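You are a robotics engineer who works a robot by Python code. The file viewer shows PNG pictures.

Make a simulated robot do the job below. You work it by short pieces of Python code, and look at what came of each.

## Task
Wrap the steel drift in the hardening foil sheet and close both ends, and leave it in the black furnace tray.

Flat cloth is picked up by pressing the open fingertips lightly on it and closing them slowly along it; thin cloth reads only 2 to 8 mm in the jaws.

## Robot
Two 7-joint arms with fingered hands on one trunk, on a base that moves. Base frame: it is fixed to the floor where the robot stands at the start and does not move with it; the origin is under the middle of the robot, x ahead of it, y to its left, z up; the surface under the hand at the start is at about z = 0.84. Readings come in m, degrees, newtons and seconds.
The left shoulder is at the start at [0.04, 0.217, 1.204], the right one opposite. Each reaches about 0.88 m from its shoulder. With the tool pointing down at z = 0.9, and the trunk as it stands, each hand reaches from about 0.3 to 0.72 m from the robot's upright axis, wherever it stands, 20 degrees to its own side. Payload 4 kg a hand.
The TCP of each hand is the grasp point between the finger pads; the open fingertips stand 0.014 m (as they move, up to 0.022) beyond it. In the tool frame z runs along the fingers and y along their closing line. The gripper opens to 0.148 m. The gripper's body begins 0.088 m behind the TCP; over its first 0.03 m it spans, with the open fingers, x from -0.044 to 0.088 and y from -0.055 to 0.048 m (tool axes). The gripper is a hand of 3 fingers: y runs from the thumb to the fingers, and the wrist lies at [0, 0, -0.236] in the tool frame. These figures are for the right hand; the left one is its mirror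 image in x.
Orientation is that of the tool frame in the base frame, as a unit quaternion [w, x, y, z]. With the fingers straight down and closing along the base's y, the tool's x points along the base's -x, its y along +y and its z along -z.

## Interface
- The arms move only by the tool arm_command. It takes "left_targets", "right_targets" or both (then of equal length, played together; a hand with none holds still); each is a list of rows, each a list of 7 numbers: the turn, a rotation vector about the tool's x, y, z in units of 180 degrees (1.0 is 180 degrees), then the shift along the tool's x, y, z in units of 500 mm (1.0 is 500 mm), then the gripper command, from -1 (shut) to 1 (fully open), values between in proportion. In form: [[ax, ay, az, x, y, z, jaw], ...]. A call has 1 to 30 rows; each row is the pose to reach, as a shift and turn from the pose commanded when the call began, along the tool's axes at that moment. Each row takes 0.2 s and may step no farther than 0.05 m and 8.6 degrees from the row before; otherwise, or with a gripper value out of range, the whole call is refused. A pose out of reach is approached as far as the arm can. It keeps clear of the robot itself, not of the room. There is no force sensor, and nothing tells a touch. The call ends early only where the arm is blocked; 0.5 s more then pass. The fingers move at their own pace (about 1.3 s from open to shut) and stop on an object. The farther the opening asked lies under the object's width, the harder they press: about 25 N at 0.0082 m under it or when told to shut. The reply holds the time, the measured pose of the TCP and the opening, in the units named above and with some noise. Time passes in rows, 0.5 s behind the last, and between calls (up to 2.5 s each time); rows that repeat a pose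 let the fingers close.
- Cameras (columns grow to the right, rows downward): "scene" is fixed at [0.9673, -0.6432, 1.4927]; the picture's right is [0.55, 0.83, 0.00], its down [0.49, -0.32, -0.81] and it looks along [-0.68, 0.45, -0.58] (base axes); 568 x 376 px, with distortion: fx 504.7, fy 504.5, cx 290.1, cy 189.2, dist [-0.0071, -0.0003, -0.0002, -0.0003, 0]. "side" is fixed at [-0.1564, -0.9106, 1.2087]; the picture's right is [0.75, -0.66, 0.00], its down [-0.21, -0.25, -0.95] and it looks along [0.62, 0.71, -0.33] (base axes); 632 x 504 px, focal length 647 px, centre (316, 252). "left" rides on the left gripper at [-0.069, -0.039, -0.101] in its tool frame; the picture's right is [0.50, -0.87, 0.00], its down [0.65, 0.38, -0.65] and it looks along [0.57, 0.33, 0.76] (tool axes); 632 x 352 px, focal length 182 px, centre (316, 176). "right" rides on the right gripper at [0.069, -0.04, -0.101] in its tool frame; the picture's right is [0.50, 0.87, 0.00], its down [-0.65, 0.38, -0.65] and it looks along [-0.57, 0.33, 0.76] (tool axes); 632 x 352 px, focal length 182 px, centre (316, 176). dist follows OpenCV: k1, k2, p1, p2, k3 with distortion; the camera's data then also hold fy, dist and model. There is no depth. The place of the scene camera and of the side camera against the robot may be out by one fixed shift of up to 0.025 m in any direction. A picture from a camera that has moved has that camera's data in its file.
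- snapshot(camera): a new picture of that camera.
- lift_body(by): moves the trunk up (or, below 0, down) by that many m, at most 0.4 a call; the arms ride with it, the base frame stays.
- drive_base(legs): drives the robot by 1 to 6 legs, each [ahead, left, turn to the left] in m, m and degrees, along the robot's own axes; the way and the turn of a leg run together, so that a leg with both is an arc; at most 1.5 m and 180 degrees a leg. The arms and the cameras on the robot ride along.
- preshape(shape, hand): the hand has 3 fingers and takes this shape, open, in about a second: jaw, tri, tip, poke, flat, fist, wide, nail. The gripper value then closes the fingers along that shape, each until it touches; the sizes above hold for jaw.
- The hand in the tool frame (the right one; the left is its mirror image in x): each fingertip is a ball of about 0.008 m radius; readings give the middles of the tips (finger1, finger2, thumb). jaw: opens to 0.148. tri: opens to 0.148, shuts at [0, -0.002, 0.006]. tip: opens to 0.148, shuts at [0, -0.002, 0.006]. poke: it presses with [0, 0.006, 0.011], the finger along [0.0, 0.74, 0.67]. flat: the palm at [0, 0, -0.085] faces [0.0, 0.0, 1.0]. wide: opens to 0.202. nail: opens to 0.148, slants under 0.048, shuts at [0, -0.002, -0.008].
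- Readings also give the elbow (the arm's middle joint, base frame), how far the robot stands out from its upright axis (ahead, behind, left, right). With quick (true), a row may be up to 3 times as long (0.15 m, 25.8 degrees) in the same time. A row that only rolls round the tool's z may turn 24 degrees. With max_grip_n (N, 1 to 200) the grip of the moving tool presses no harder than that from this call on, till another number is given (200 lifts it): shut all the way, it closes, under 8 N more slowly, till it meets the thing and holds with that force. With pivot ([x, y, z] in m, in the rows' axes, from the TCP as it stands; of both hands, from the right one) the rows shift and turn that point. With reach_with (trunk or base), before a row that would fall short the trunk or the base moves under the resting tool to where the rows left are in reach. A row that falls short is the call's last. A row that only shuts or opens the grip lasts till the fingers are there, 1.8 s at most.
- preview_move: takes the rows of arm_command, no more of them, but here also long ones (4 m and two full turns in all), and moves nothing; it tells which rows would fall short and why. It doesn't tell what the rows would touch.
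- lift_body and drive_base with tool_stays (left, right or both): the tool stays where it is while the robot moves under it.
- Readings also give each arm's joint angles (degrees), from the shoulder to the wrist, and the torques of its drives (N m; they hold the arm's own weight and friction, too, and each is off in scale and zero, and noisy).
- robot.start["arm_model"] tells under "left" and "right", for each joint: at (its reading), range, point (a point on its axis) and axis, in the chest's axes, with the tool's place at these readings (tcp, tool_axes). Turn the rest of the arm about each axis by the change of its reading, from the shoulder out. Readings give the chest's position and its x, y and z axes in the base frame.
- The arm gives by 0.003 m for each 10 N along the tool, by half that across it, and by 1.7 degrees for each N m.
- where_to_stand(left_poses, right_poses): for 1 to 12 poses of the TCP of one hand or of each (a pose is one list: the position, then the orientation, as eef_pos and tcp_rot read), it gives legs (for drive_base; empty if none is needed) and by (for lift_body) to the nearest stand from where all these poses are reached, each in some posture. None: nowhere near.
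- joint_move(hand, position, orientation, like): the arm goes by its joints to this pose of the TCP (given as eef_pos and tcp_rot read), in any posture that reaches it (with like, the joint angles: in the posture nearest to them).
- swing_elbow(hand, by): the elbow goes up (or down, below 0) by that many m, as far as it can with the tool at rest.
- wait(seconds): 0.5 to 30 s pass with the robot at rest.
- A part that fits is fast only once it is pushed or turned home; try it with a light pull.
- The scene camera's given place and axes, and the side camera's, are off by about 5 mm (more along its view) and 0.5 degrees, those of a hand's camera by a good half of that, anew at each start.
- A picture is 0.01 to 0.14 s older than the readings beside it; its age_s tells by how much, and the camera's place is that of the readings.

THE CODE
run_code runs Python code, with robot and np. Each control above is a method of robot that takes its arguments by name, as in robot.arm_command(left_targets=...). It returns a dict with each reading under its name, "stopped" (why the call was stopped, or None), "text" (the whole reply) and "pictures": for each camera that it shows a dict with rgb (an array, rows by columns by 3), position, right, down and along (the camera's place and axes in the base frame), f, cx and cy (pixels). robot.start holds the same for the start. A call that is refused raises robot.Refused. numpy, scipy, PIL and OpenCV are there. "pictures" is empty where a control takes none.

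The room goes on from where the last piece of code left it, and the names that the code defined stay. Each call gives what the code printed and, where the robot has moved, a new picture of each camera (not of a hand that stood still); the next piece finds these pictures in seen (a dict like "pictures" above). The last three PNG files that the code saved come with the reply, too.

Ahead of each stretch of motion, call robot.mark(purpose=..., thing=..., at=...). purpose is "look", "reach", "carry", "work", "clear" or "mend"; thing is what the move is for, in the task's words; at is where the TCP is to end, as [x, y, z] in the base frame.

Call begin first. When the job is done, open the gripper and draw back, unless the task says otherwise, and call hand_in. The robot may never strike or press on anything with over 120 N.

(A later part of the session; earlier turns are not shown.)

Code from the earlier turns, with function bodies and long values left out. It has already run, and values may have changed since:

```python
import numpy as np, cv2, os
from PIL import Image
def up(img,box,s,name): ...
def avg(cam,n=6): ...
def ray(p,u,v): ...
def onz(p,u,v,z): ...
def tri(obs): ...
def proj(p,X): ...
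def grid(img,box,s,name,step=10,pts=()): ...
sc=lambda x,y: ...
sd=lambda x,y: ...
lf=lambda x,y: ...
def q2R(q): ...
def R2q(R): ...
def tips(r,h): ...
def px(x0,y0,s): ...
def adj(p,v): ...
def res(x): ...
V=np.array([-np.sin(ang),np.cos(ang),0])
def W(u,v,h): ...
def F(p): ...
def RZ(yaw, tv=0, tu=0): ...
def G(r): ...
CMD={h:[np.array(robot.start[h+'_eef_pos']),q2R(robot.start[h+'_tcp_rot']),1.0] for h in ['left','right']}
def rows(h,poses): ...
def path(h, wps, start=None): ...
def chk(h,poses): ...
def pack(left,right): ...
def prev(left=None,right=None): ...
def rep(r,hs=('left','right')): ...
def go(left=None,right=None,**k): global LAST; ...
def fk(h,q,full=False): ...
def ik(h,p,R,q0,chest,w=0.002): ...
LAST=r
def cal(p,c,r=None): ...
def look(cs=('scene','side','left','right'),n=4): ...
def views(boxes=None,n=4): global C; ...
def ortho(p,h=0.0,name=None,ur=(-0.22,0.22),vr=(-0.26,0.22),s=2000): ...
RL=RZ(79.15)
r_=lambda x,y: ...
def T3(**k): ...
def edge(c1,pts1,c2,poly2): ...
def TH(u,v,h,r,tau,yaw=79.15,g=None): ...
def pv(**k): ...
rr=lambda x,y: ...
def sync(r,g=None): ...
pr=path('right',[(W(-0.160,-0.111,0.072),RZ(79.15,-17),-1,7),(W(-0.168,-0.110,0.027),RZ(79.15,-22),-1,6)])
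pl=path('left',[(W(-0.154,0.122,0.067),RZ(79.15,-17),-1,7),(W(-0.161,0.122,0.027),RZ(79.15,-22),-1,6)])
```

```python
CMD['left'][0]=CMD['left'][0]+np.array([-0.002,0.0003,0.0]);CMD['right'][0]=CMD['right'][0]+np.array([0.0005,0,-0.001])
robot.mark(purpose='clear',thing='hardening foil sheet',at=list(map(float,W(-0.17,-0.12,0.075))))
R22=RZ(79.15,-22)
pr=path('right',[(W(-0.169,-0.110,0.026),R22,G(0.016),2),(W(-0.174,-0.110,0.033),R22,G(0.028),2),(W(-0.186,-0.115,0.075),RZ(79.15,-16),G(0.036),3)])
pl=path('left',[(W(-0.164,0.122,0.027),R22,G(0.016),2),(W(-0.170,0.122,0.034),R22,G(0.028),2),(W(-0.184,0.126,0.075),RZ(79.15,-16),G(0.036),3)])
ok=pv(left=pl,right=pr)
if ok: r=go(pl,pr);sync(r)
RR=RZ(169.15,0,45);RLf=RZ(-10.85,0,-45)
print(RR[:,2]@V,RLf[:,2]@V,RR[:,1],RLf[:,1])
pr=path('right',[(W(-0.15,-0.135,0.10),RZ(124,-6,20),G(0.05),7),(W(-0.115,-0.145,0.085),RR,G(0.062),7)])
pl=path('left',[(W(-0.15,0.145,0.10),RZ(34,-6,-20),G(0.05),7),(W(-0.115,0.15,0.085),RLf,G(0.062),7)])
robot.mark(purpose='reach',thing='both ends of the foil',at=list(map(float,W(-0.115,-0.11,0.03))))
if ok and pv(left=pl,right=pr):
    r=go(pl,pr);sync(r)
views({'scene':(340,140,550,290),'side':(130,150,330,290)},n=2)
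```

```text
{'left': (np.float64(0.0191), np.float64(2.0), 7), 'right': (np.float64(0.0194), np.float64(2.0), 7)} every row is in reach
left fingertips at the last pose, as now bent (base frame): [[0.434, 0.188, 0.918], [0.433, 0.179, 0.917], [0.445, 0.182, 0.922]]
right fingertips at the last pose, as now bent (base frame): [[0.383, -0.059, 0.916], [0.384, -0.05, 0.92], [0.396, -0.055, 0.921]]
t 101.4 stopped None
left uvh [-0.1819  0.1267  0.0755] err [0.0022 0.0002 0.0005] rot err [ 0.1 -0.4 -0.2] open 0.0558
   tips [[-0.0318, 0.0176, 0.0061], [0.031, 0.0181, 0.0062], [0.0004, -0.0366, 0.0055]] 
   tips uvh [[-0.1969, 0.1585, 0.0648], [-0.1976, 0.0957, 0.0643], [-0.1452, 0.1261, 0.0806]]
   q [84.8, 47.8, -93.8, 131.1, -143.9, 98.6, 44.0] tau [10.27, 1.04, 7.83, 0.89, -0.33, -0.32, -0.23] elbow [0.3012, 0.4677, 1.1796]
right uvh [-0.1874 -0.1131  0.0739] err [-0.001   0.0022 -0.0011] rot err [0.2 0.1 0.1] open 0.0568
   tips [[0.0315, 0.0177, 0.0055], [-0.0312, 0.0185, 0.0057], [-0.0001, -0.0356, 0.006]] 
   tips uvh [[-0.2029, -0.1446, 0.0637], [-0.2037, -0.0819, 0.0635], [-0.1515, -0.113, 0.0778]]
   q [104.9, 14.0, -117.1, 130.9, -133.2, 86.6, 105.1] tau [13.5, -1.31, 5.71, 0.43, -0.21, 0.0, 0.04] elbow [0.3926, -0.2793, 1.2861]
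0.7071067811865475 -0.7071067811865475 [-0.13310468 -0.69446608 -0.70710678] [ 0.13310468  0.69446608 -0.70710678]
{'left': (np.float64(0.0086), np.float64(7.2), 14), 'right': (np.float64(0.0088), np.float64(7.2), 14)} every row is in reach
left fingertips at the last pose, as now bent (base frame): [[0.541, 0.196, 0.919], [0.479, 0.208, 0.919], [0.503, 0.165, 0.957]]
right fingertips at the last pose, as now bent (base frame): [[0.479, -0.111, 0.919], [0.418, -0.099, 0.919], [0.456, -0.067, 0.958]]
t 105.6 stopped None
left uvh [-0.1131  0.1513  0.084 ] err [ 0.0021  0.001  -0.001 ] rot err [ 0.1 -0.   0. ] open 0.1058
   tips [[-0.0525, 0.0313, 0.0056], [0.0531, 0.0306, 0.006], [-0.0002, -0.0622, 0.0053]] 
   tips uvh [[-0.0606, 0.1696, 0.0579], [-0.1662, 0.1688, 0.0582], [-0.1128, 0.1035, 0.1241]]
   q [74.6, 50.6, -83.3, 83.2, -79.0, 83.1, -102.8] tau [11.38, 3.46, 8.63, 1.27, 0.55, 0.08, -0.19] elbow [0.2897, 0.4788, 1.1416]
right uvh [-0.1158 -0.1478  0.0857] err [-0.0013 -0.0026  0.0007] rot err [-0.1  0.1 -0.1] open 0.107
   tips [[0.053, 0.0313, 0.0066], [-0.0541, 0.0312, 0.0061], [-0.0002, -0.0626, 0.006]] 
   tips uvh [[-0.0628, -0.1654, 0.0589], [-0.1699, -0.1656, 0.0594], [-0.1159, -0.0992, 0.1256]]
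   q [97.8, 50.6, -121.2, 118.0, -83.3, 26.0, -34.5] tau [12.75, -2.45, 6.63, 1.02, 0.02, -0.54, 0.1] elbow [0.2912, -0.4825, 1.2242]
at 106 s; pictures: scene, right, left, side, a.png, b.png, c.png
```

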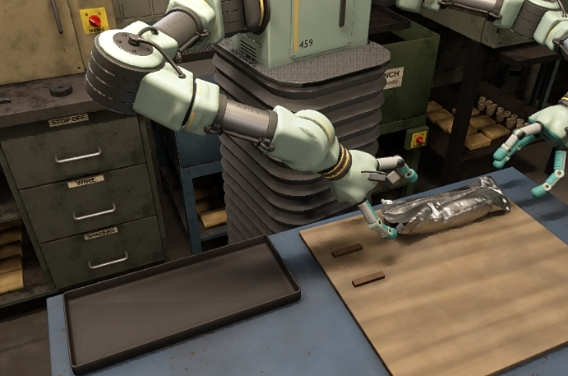

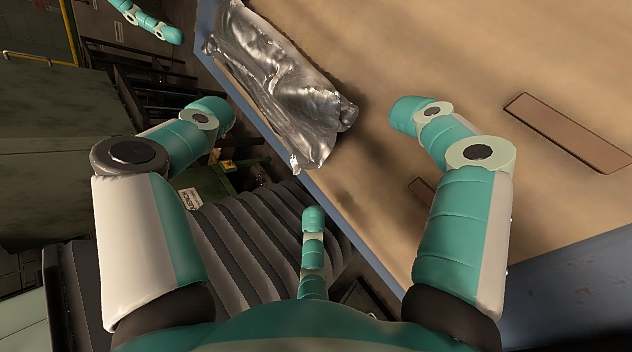

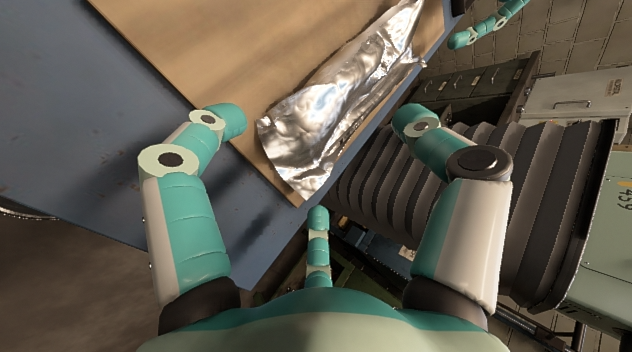

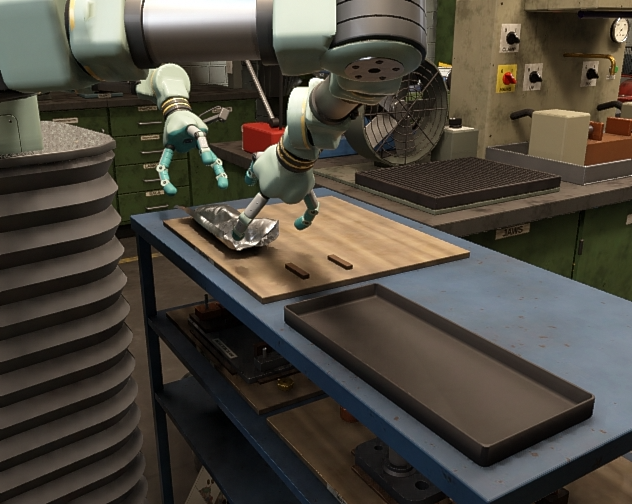

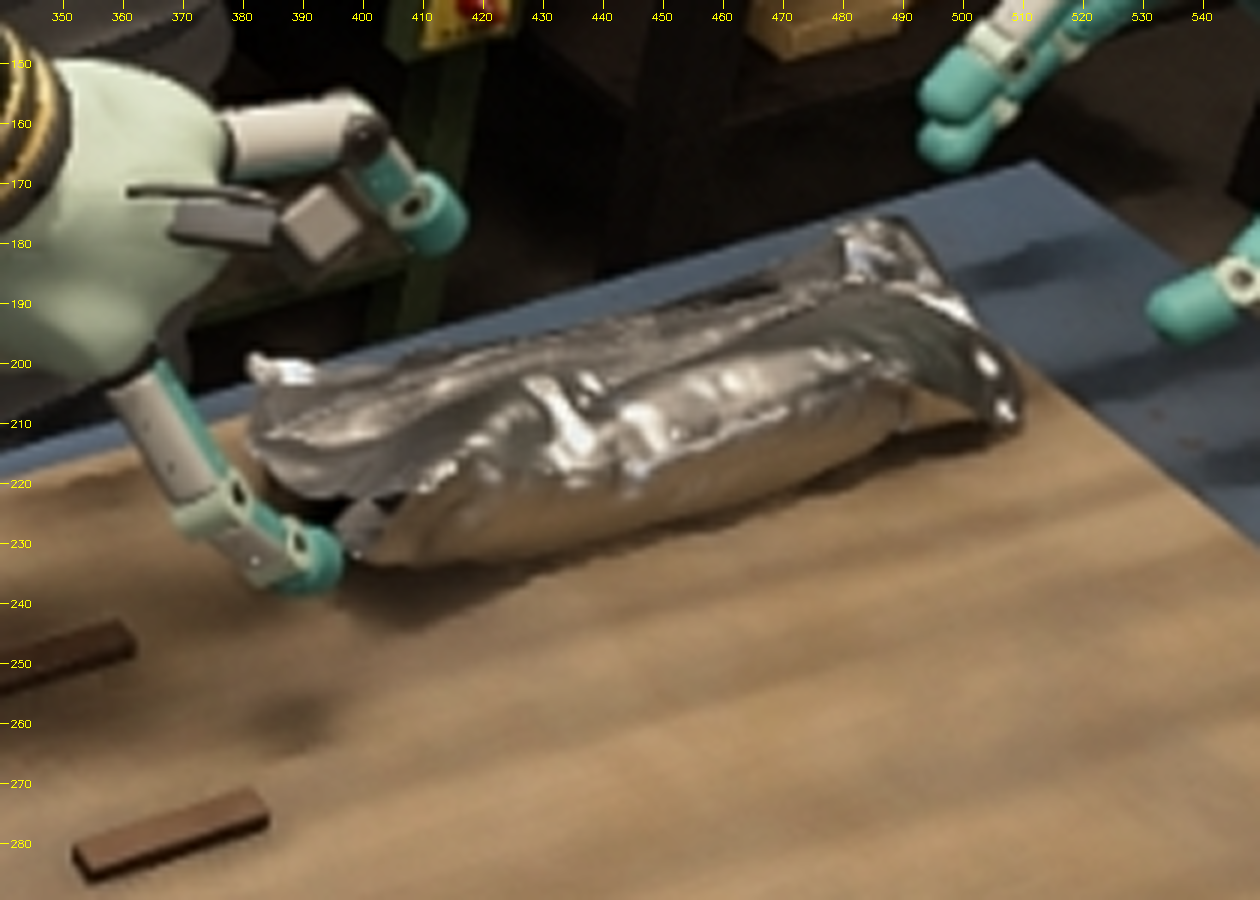

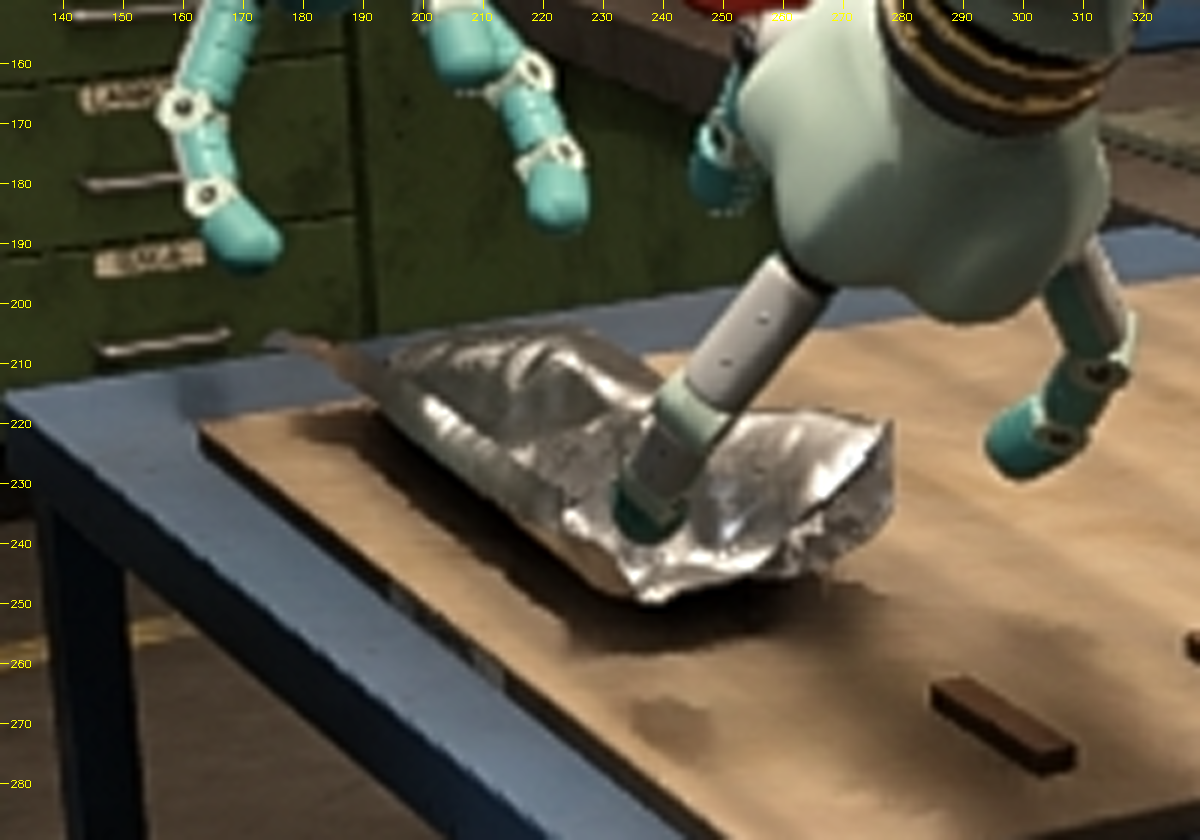

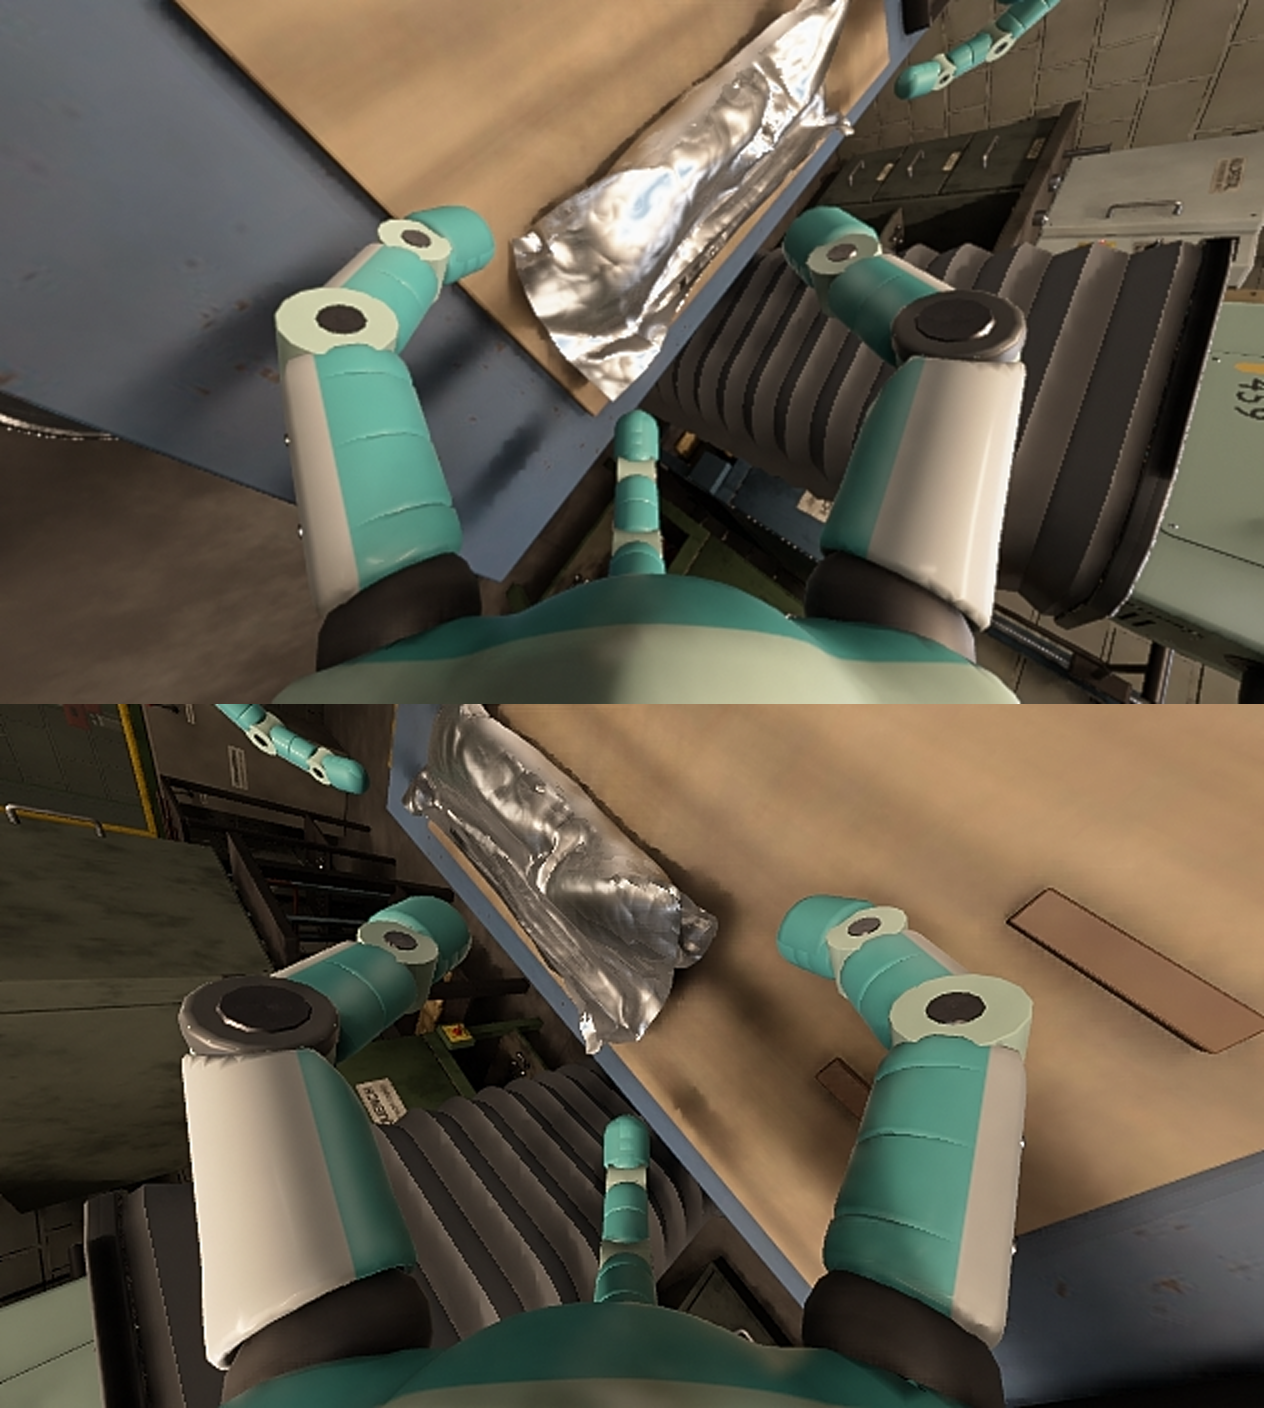

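```python
C=look(n=3)
kw=dict(ur=(-0.21,-0.04),vr=(-0.17,0.18),s=4000)
Image.fromarray(np.vstack([ortho(C[c],0.025,**kw) for c in ('scene','left','right')])).save('a.png')
s_=px(340,140,6);d_=px(130,150,6)
print('R front top',T3(side=(890,421),right=(680,898),left=(840,2)))
print('R rear corner',T3(side=(650,603),right=(643,1041),scene=(248,440)))
print('R pinch tip',T3(right=(596,1052),scene=(252,355),left=(850,130)))
print('R under',T3(side=(830,572),right=(690,967),scene=(333,535)))
print('L rear corner',T3(left=(612,400),side=(268,338)),T3(left=(612,400),scene=(905,220)))
print('L front',T3(left=(511,240),scene=(1018,430)))
print('L notch',T3(left=(540,212),scene=(897,430)))
im=np.hstack([cv2.resize(C['left']['rgb'][0:220,230:450],None,fx=4,fy=4,interpolation=cv2.INTER_CUBIC),cv2.resize(C['right']['rgb'][0:220,180:400],None,fx=4,fy=4,interpolation=cv2.INTER_CUBIC)]);Image.fromarray(im).save('c.png')
```

```text
R front top (array([-0.0817, -0.1129,  0.0487]), [0.0105, 0.0036, 0.0125])
R rear corner (array([-0.1552, -0.127 ,  0.0191]), [0.0015, 0.0007, 0.0021])
R pinch tip (array([-0.1734, -0.1152,  0.0369]), [0.0019, 0.0034, 0.0016])
R under (array([-0.1029, -0.1266,  0.0202]), [0.0041, 0.0032, 0.0011])
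L rear corner (array([-0.1662,  0.161 ,  0.0285]), [0.0009, 0.0009]) (array([-0.173 ,  0.1597,  0.023 ]), [0.001, 0.001])
L front (array([-0.0802,  0.1379, -0.0004]), [0.0018, 0.0018])
L notch (array([-0.0905,  0.1076, -0.0077]), [0.0125, 0.0125])
at 106 s; pictures: c.png
```

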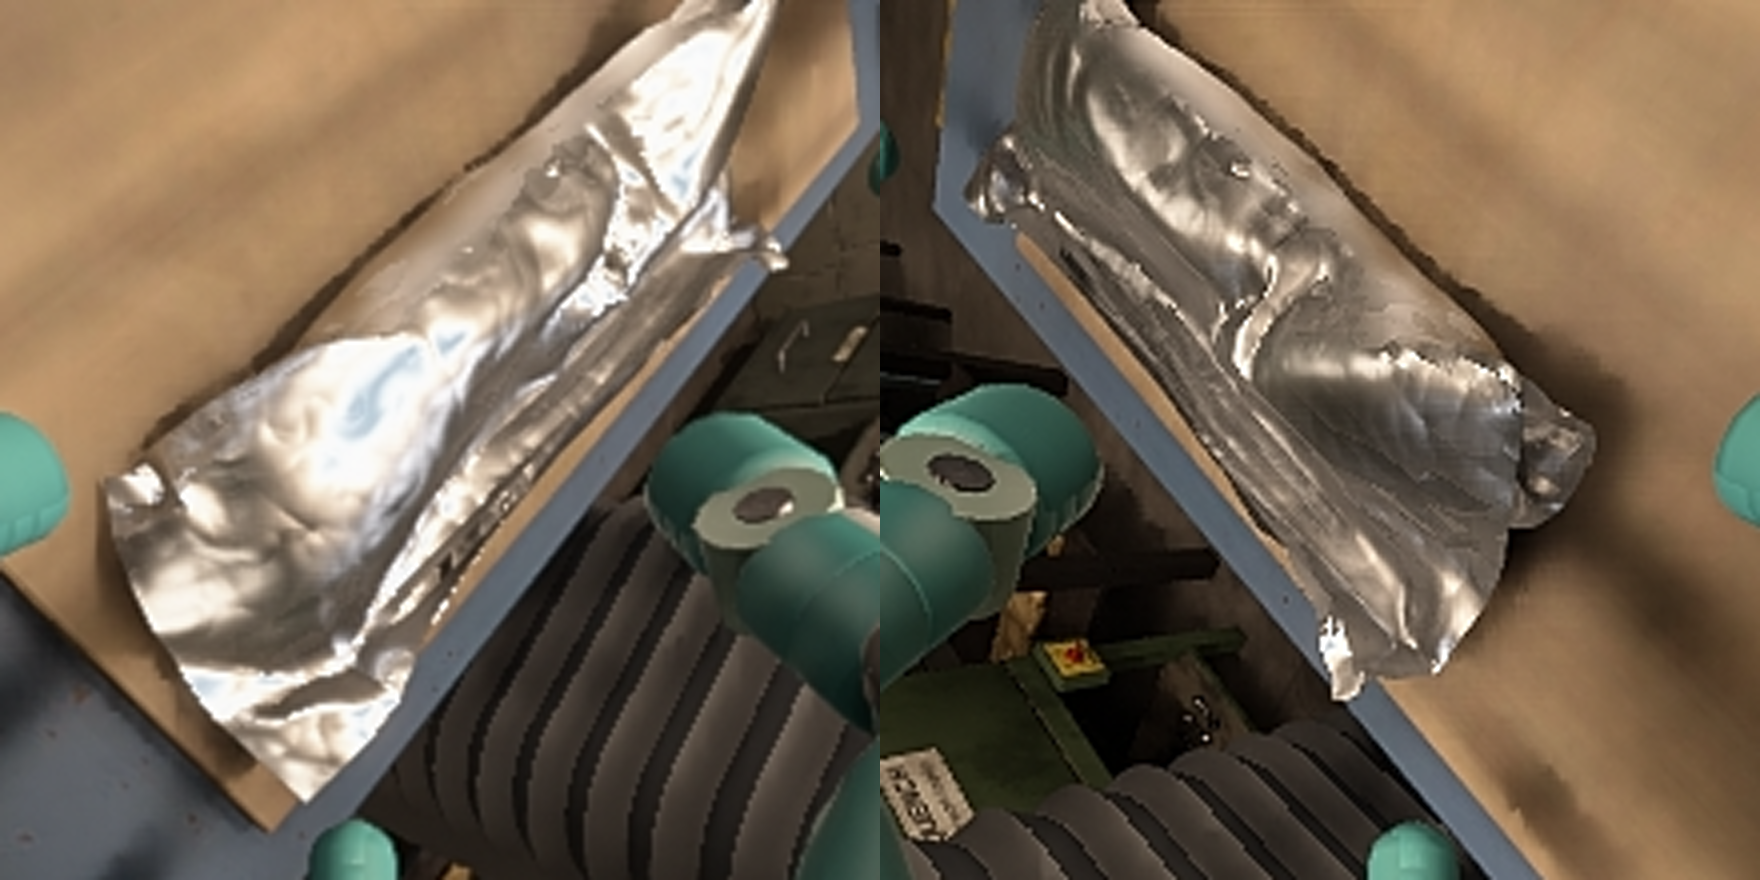

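View /workdir/runs/start0/a.png

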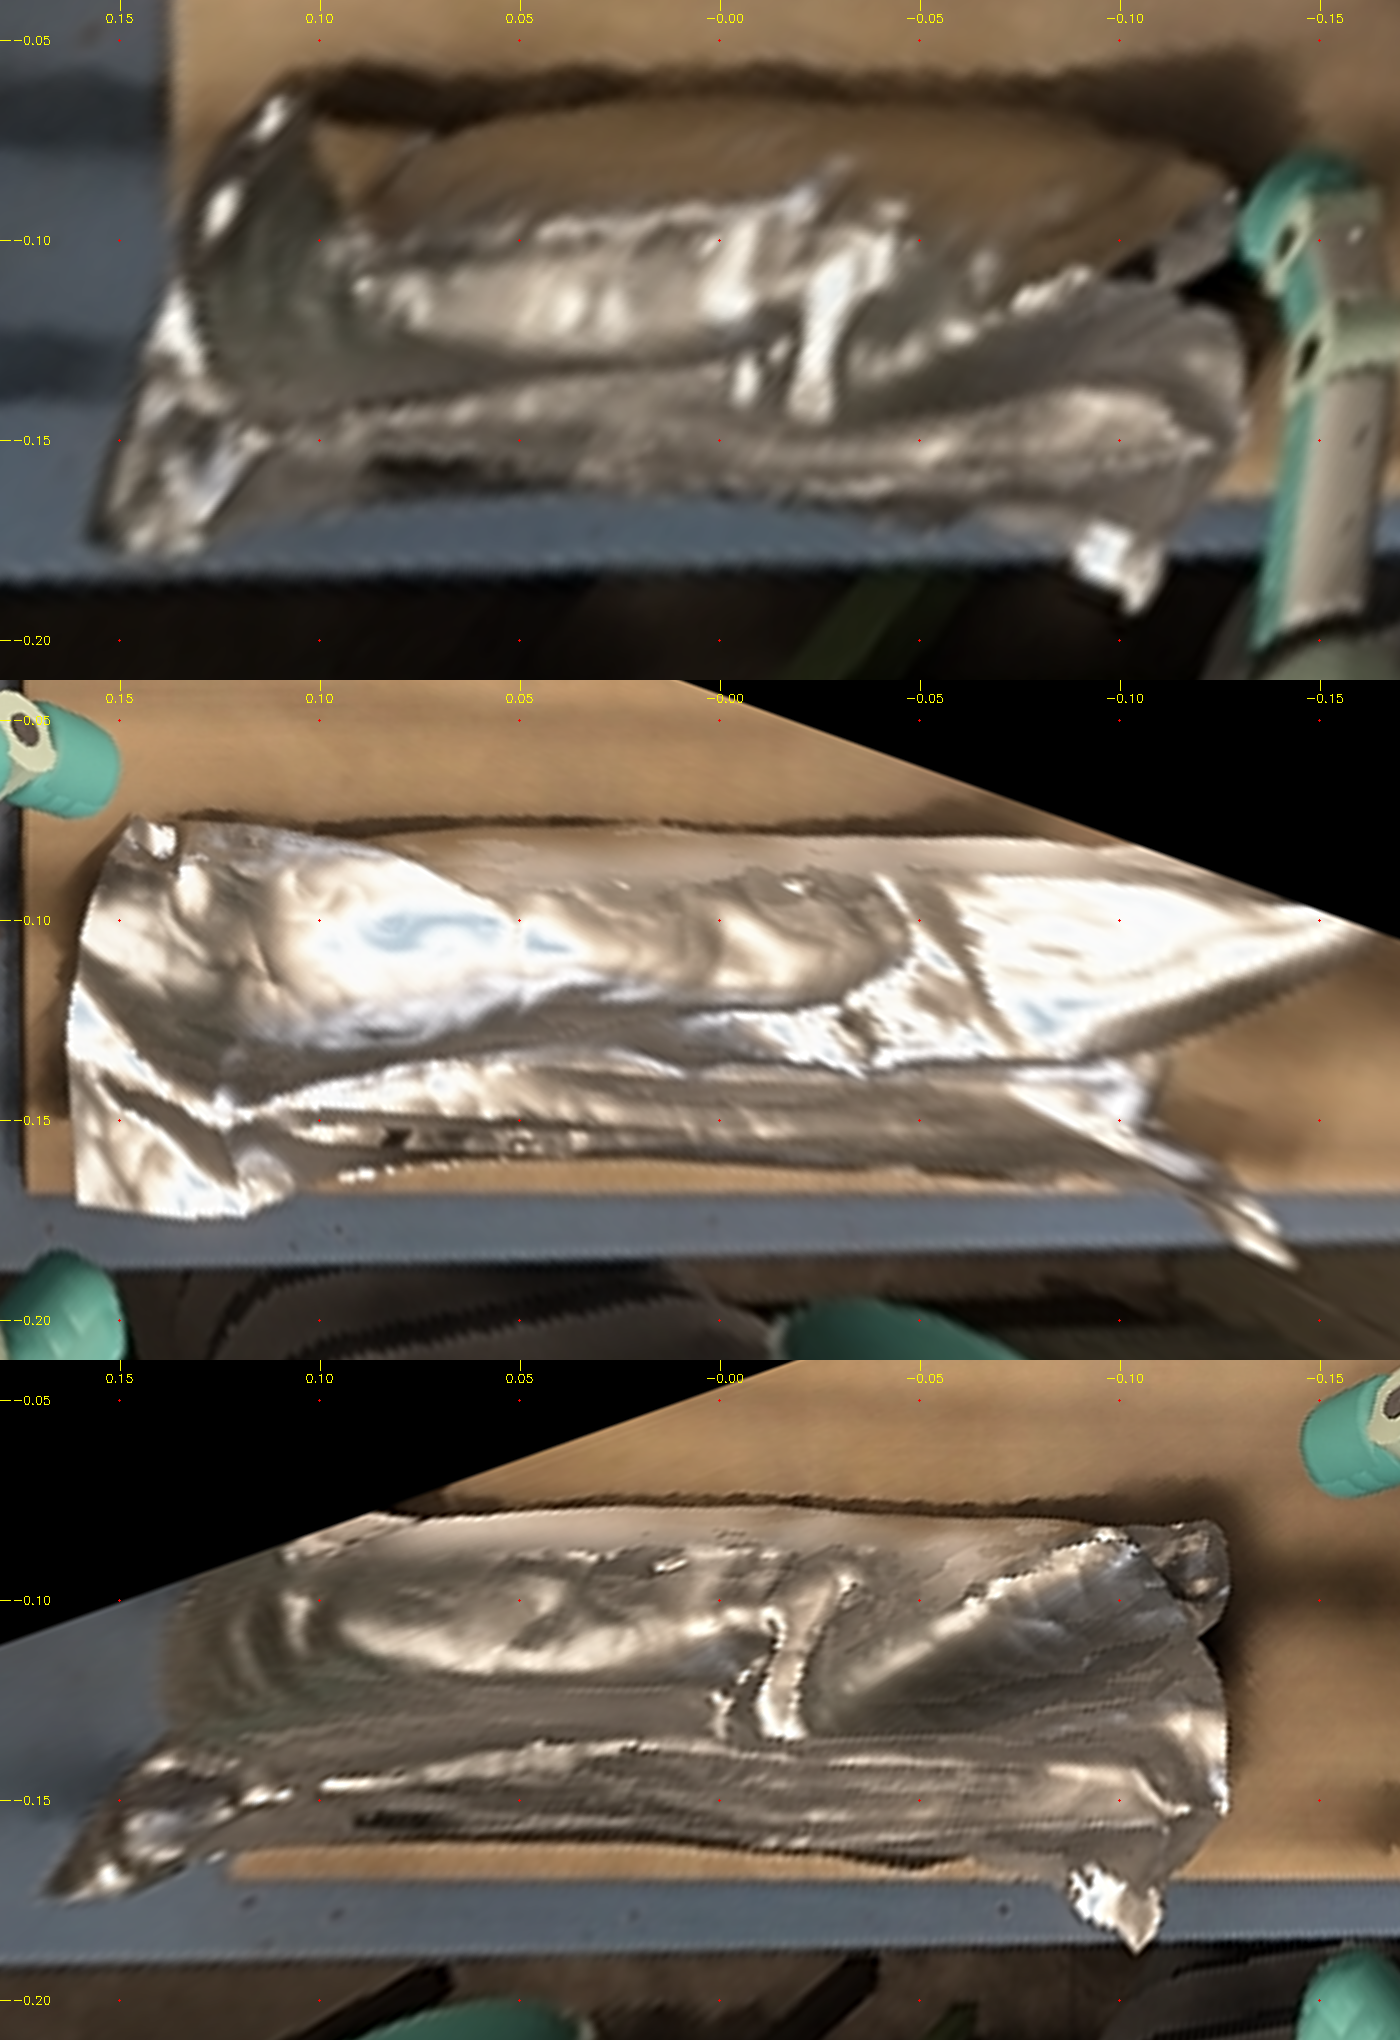

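```python
CMD['left'][0]=CMD['left'][0]+np.array([0.0015,0.0005,-0.0003]);CMD['right'][0]=CMD['right'][0]+np.array([-0.001,-0.001,0])
def PR(h,u,v,hh,r,t,g=None):
    R=RZ(169.15,0,t) if h=='right' else RZ(-10.85,0,-t)
    return (W(u,v,hh)-R@np.array([0,r/2,0.006]),R,G(r) if g is None else g)
pr=path('right',[(*PR('right',-0.116,-0.116,0.05,0.062,50),4),(*PR('right',-0.116,-0.108,0.015,0.060,52),4),(*PR('right',-0.108,-0.108,0.014,0.035,52),6),(*PR('right',-0.103,-0.108,0.014,0.018,52),5)])
pl=path('left',[(*PR('left',-0.118,0.122,0.05,0.064,50),4),(*PR('left',-0.118,0.114,0.0125,0.062,52),4),(*PR('left',-0.109,0.114,0.0125,0.035,52),6),(*PR('left',-0.103,0.114,0.0125,0.018,52),5)])
robot.mark(purpose='work',thing='both ends of the foil',at=list(map(float,pr[-1][0])))
if pv(left=pl,right=pr):
    r=go(pl,pr);sync(r)
    views({'scene':(340,140,550,290),'side':(130,150,330,290)},n=1)
```

```text
{'left': (np.float64(0.0155), np.float64(1.3), 19), 'right': (np.float64(0.0157), np.float64(1.3), 19)} every row is in reach
left fingertips at the last pose, as now bent (base frame): [[0.566, 0.159, 0.847], [0.462, 0.179, 0.847], [0.503, 0.113, 0.92]]
right fingertips at the last pose, as now bent (base frame): [[0.52, -0.084, 0.848], [0.415, -0.064, 0.848], [0.478, -0.018, 0.921]]
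t 110.1 stopped None
left uvh [-0.103   0.1113  0.023 ] err [-0.0003 -0.0018 -0.0003] rot err [ 0.2 -0.  -0.1] open 0.0189
   tips [[-0.006, 0.0022, 0.0012], [0.0081, 0.003, 0.0015], [0.0003, -0.0111, 0.0033]] 
   tips uvh [[-0.097, 0.1117, 0.0205], [-0.1111, 0.112, 0.0197], [-0.1033, 0.1019, 0.0297]]
   q [64.8, 44.6, -80.5, 75.8, -74.0, 78.2, -109.7] tau [11.74, 7.13, 7.19, 0.76, -0.03, -0.12, -0.18] elbow [0.2916, 0.4514, 1.0868]
right uvh [-0.1012 -0.1049  0.0256] err [0.0022 0.0019 0.0008] rot err [0.1 0.1 0.2] open 0.0201
   tips [[0.0081, 0.0029, 0.0008], [-0.0063, 0.0038, 0.0003], [0.0003, -0.0104, 0.0029]] 
   tips uvh [[-0.0931, -0.106, 0.0228], [-0.1075, -0.107, 0.0224], [-0.1009, -0.0962, 0.032]]
   q [79.5, 46.1, -110.6, 107.5, -76.2, 20.4, -47.7] tau [13.12, 1.84, 5.85, 1.66, -0.03, -0.2, 0.13] elbow [0.3063, -0.4621, 1.146]
at 111 s; pictures: scene, right, left, side, a.png, b.png, c.png
```

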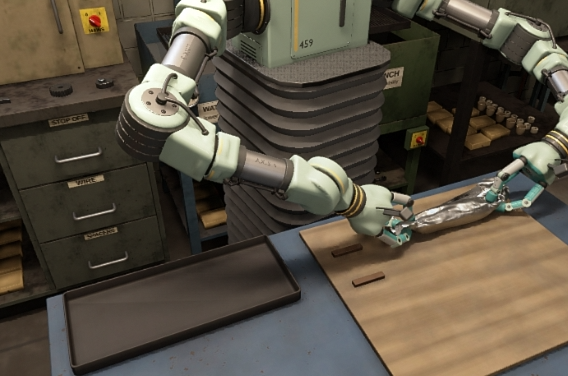

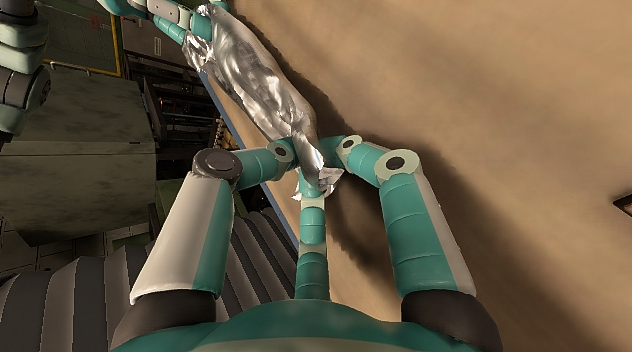

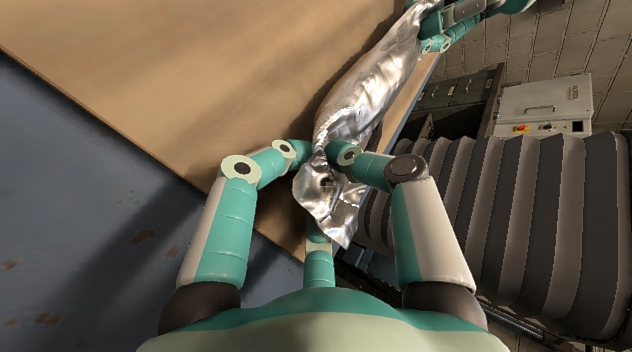

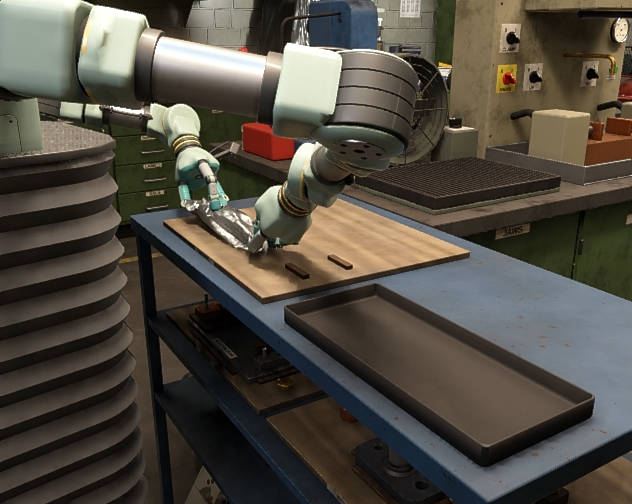

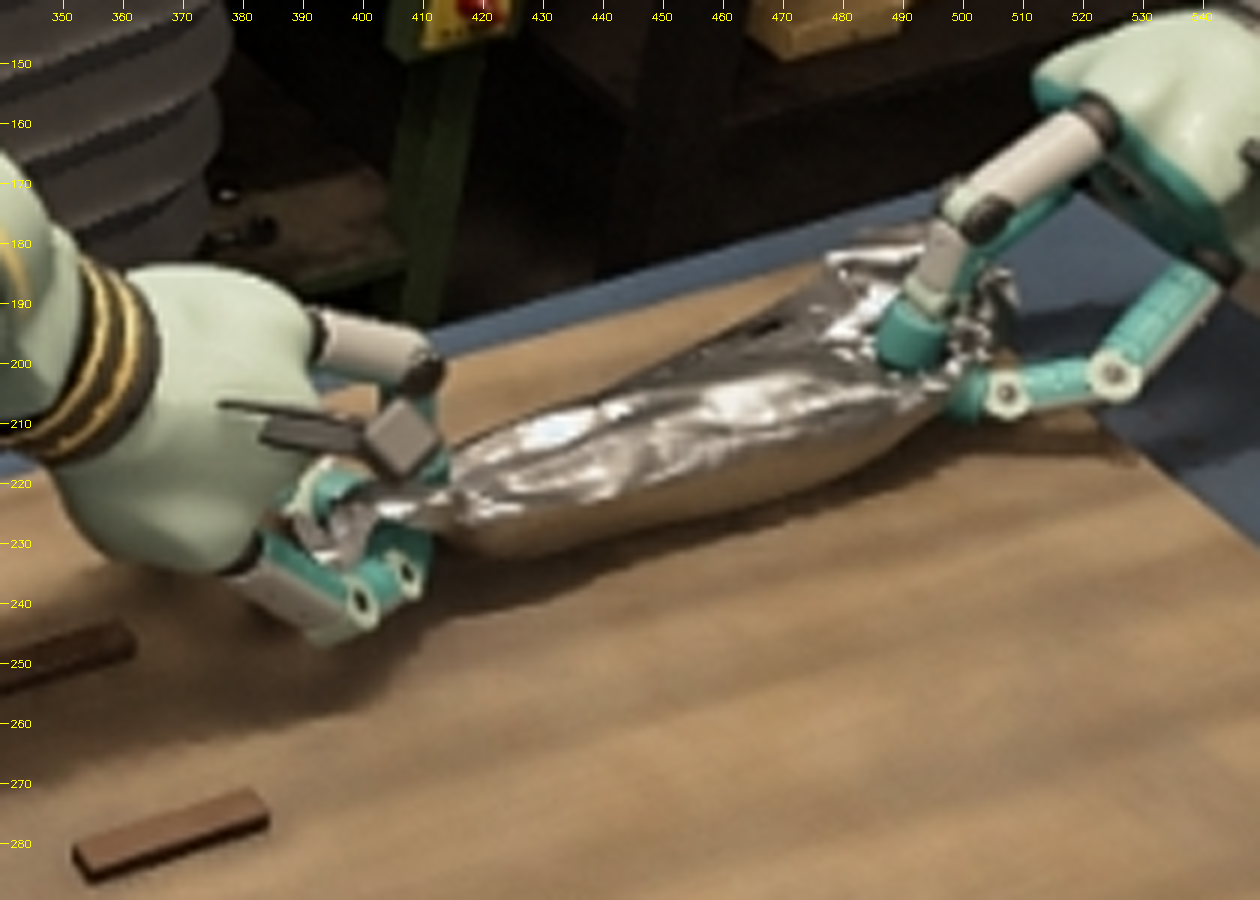

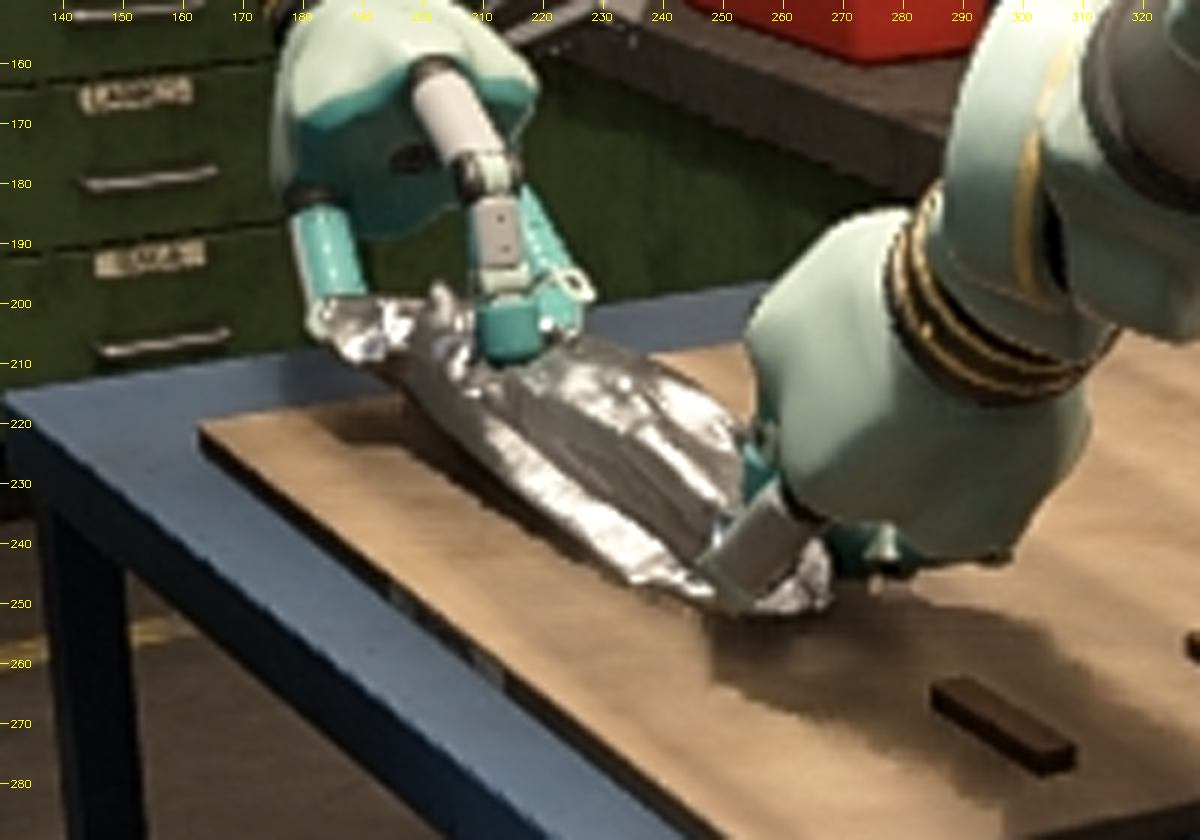

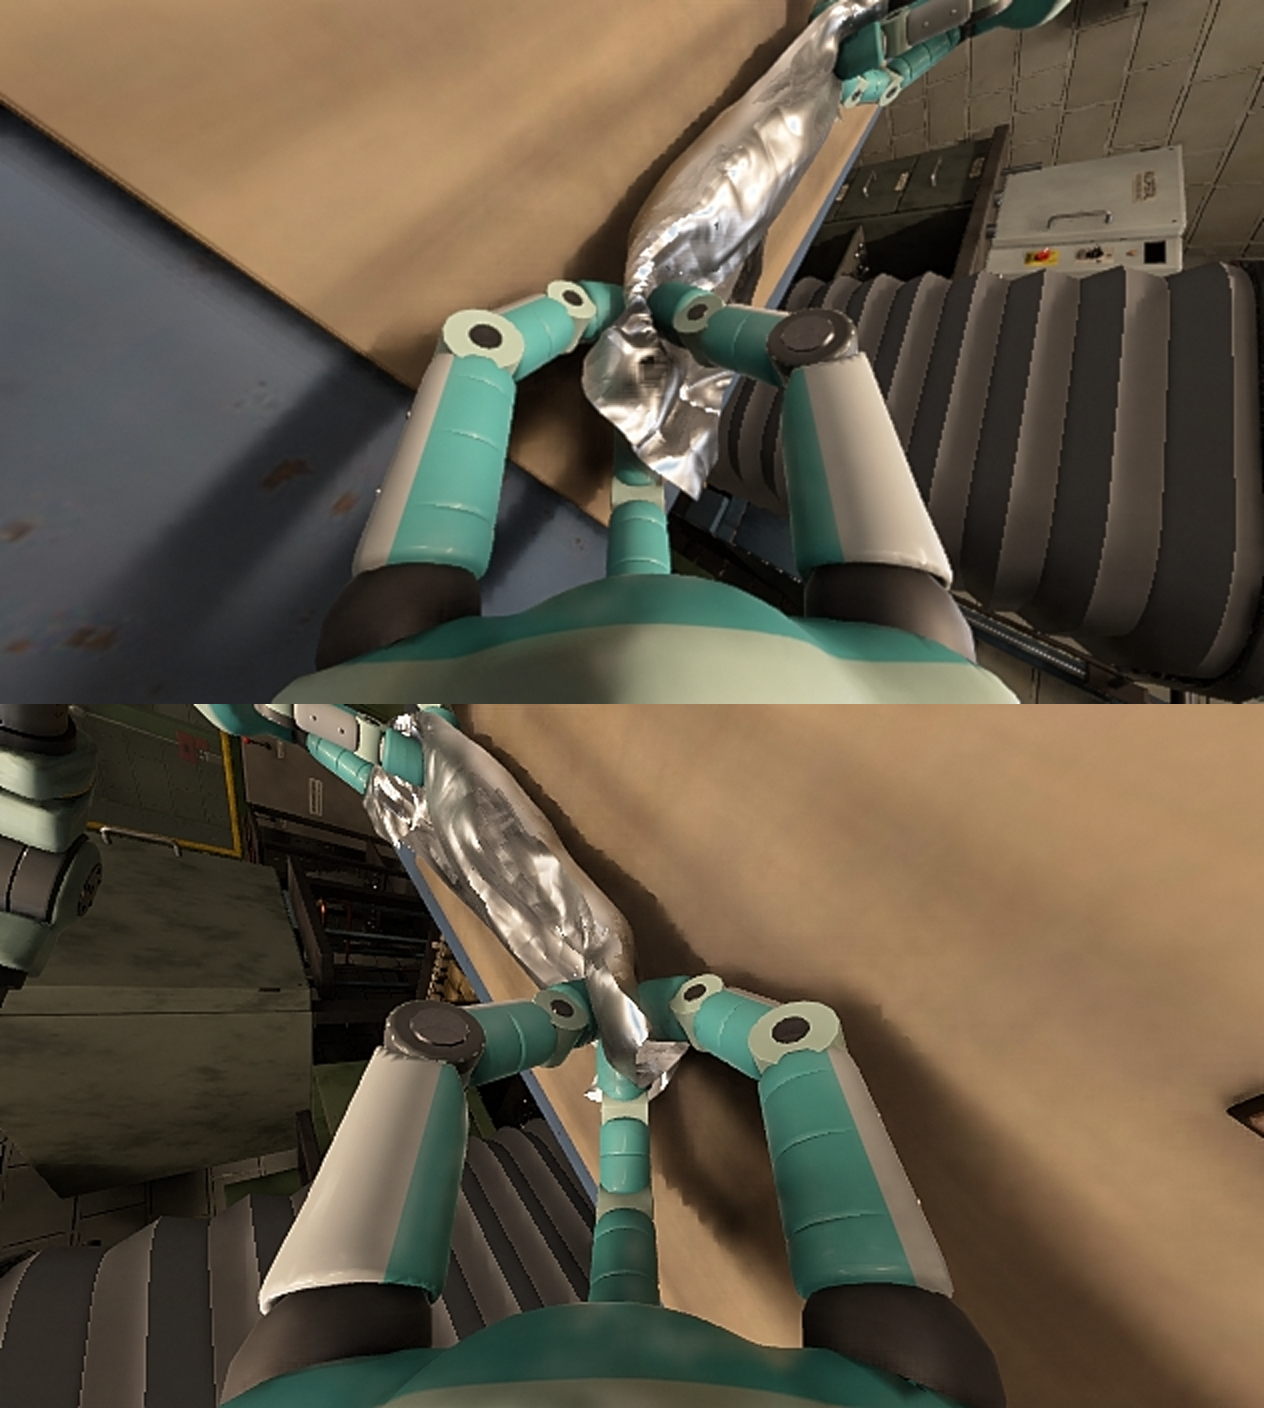

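```python
def RE(h,t): return RZ(169.15,0,t) if h=='right' else RZ(-10.85,0,-t)
pr=path('right',[(W(-0.103,-0.106,0.025),RE('right',52),-1,1),(W(-0.102,-0.099,0.034),RE('right',28),-1,6),(W(-0.102,-0.089,0.041),RE('right',3),-1,6)])
pl=path('left',[(W(-0.103,0.112,0.024),RE('left',52),-1,1),(W(-0.102,0.103,0.034),RE('left',28),-1,6),(W(-0.102,0.089,0.041),RE('left',3),-1,6)])
robot.mark(purpose='work',thing='both ends of the foil',at=list(map(float,pr[-1][0])))
if pv(left=pl,right=pr):
    r=go(pl,pr);sync(r)
    views({'scene':(340,140,550,290),'side':(130,150,330,290)},n=1)
```

```text
{'left': (np.float64(0.0029), np.float64(4.2), 13), 'right': (np.float64(0.0022), np.float64(4.2), 13)} every row is in reach
left fingertips at the last pose, as now bent (base frame): [[0.519, 0.135, 0.888], [0.498, 0.139, 0.887], [0.505, 0.118, 0.888]]
right fingertips at the last pose, as now bent (base frame): [[0.483, -0.049, 0.888], [0.465, -0.046, 0.889], [0.477, -0.031, 0.889]]
t 114.2 stopped None
left uvh [-0.1021  0.0904  0.0411] err [0.0002 0.0014 0.0001] rot err [ 0.4  0.  -0.1] open 0.0001
   tips [[-0.0072, 0.0054, 0.0075], [0.0075, 0.0045, 0.0081], [0.0002, -0.0055, 0.0071]] 
   tips uvh [[-0.0949, 0.0955, 0.0333], [-0.1096, 0.0945, 0.0328], [-0.1023, 0.0846, 0.0343]]
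   q [91.6, 30.5, -105.5, 97.1, -114.3, 86.8, -60.1] tau [12.7, -1.09, 8.4, 0.26, 0.08, -0.21, -0.12] elbow [0.3693, 0.3762, 1.2047]
right uvh [-0.1029 -0.089   0.0418] err [-0.0009  0.0001  0.0008] rot err [ 0.1  0.  -0.1] open 0.0127
   tips [[0.0067, 0.0036, 0.0028], [-0.0075, 0.0031, 0.0021], [-0.0004, -0.009, 0.0039]] 
   tips uvh [[-0.0962, -0.0925, 0.0388], [-0.1104, -0.092, 0.0395], [-0.1033, -0.0798, 0.0384]]
   q [108.6, 11.6, -130.8, 100.8, -90.5, 56.7, -16.8] tau [17.01, -0.88, 4.85, -0.48, -0.03, -0.03, 0.13] elbow [0.3942, -0.268, 1.299]
at 115 s; pictures: scene, right, left, side, a.png, b.png, c.png
```

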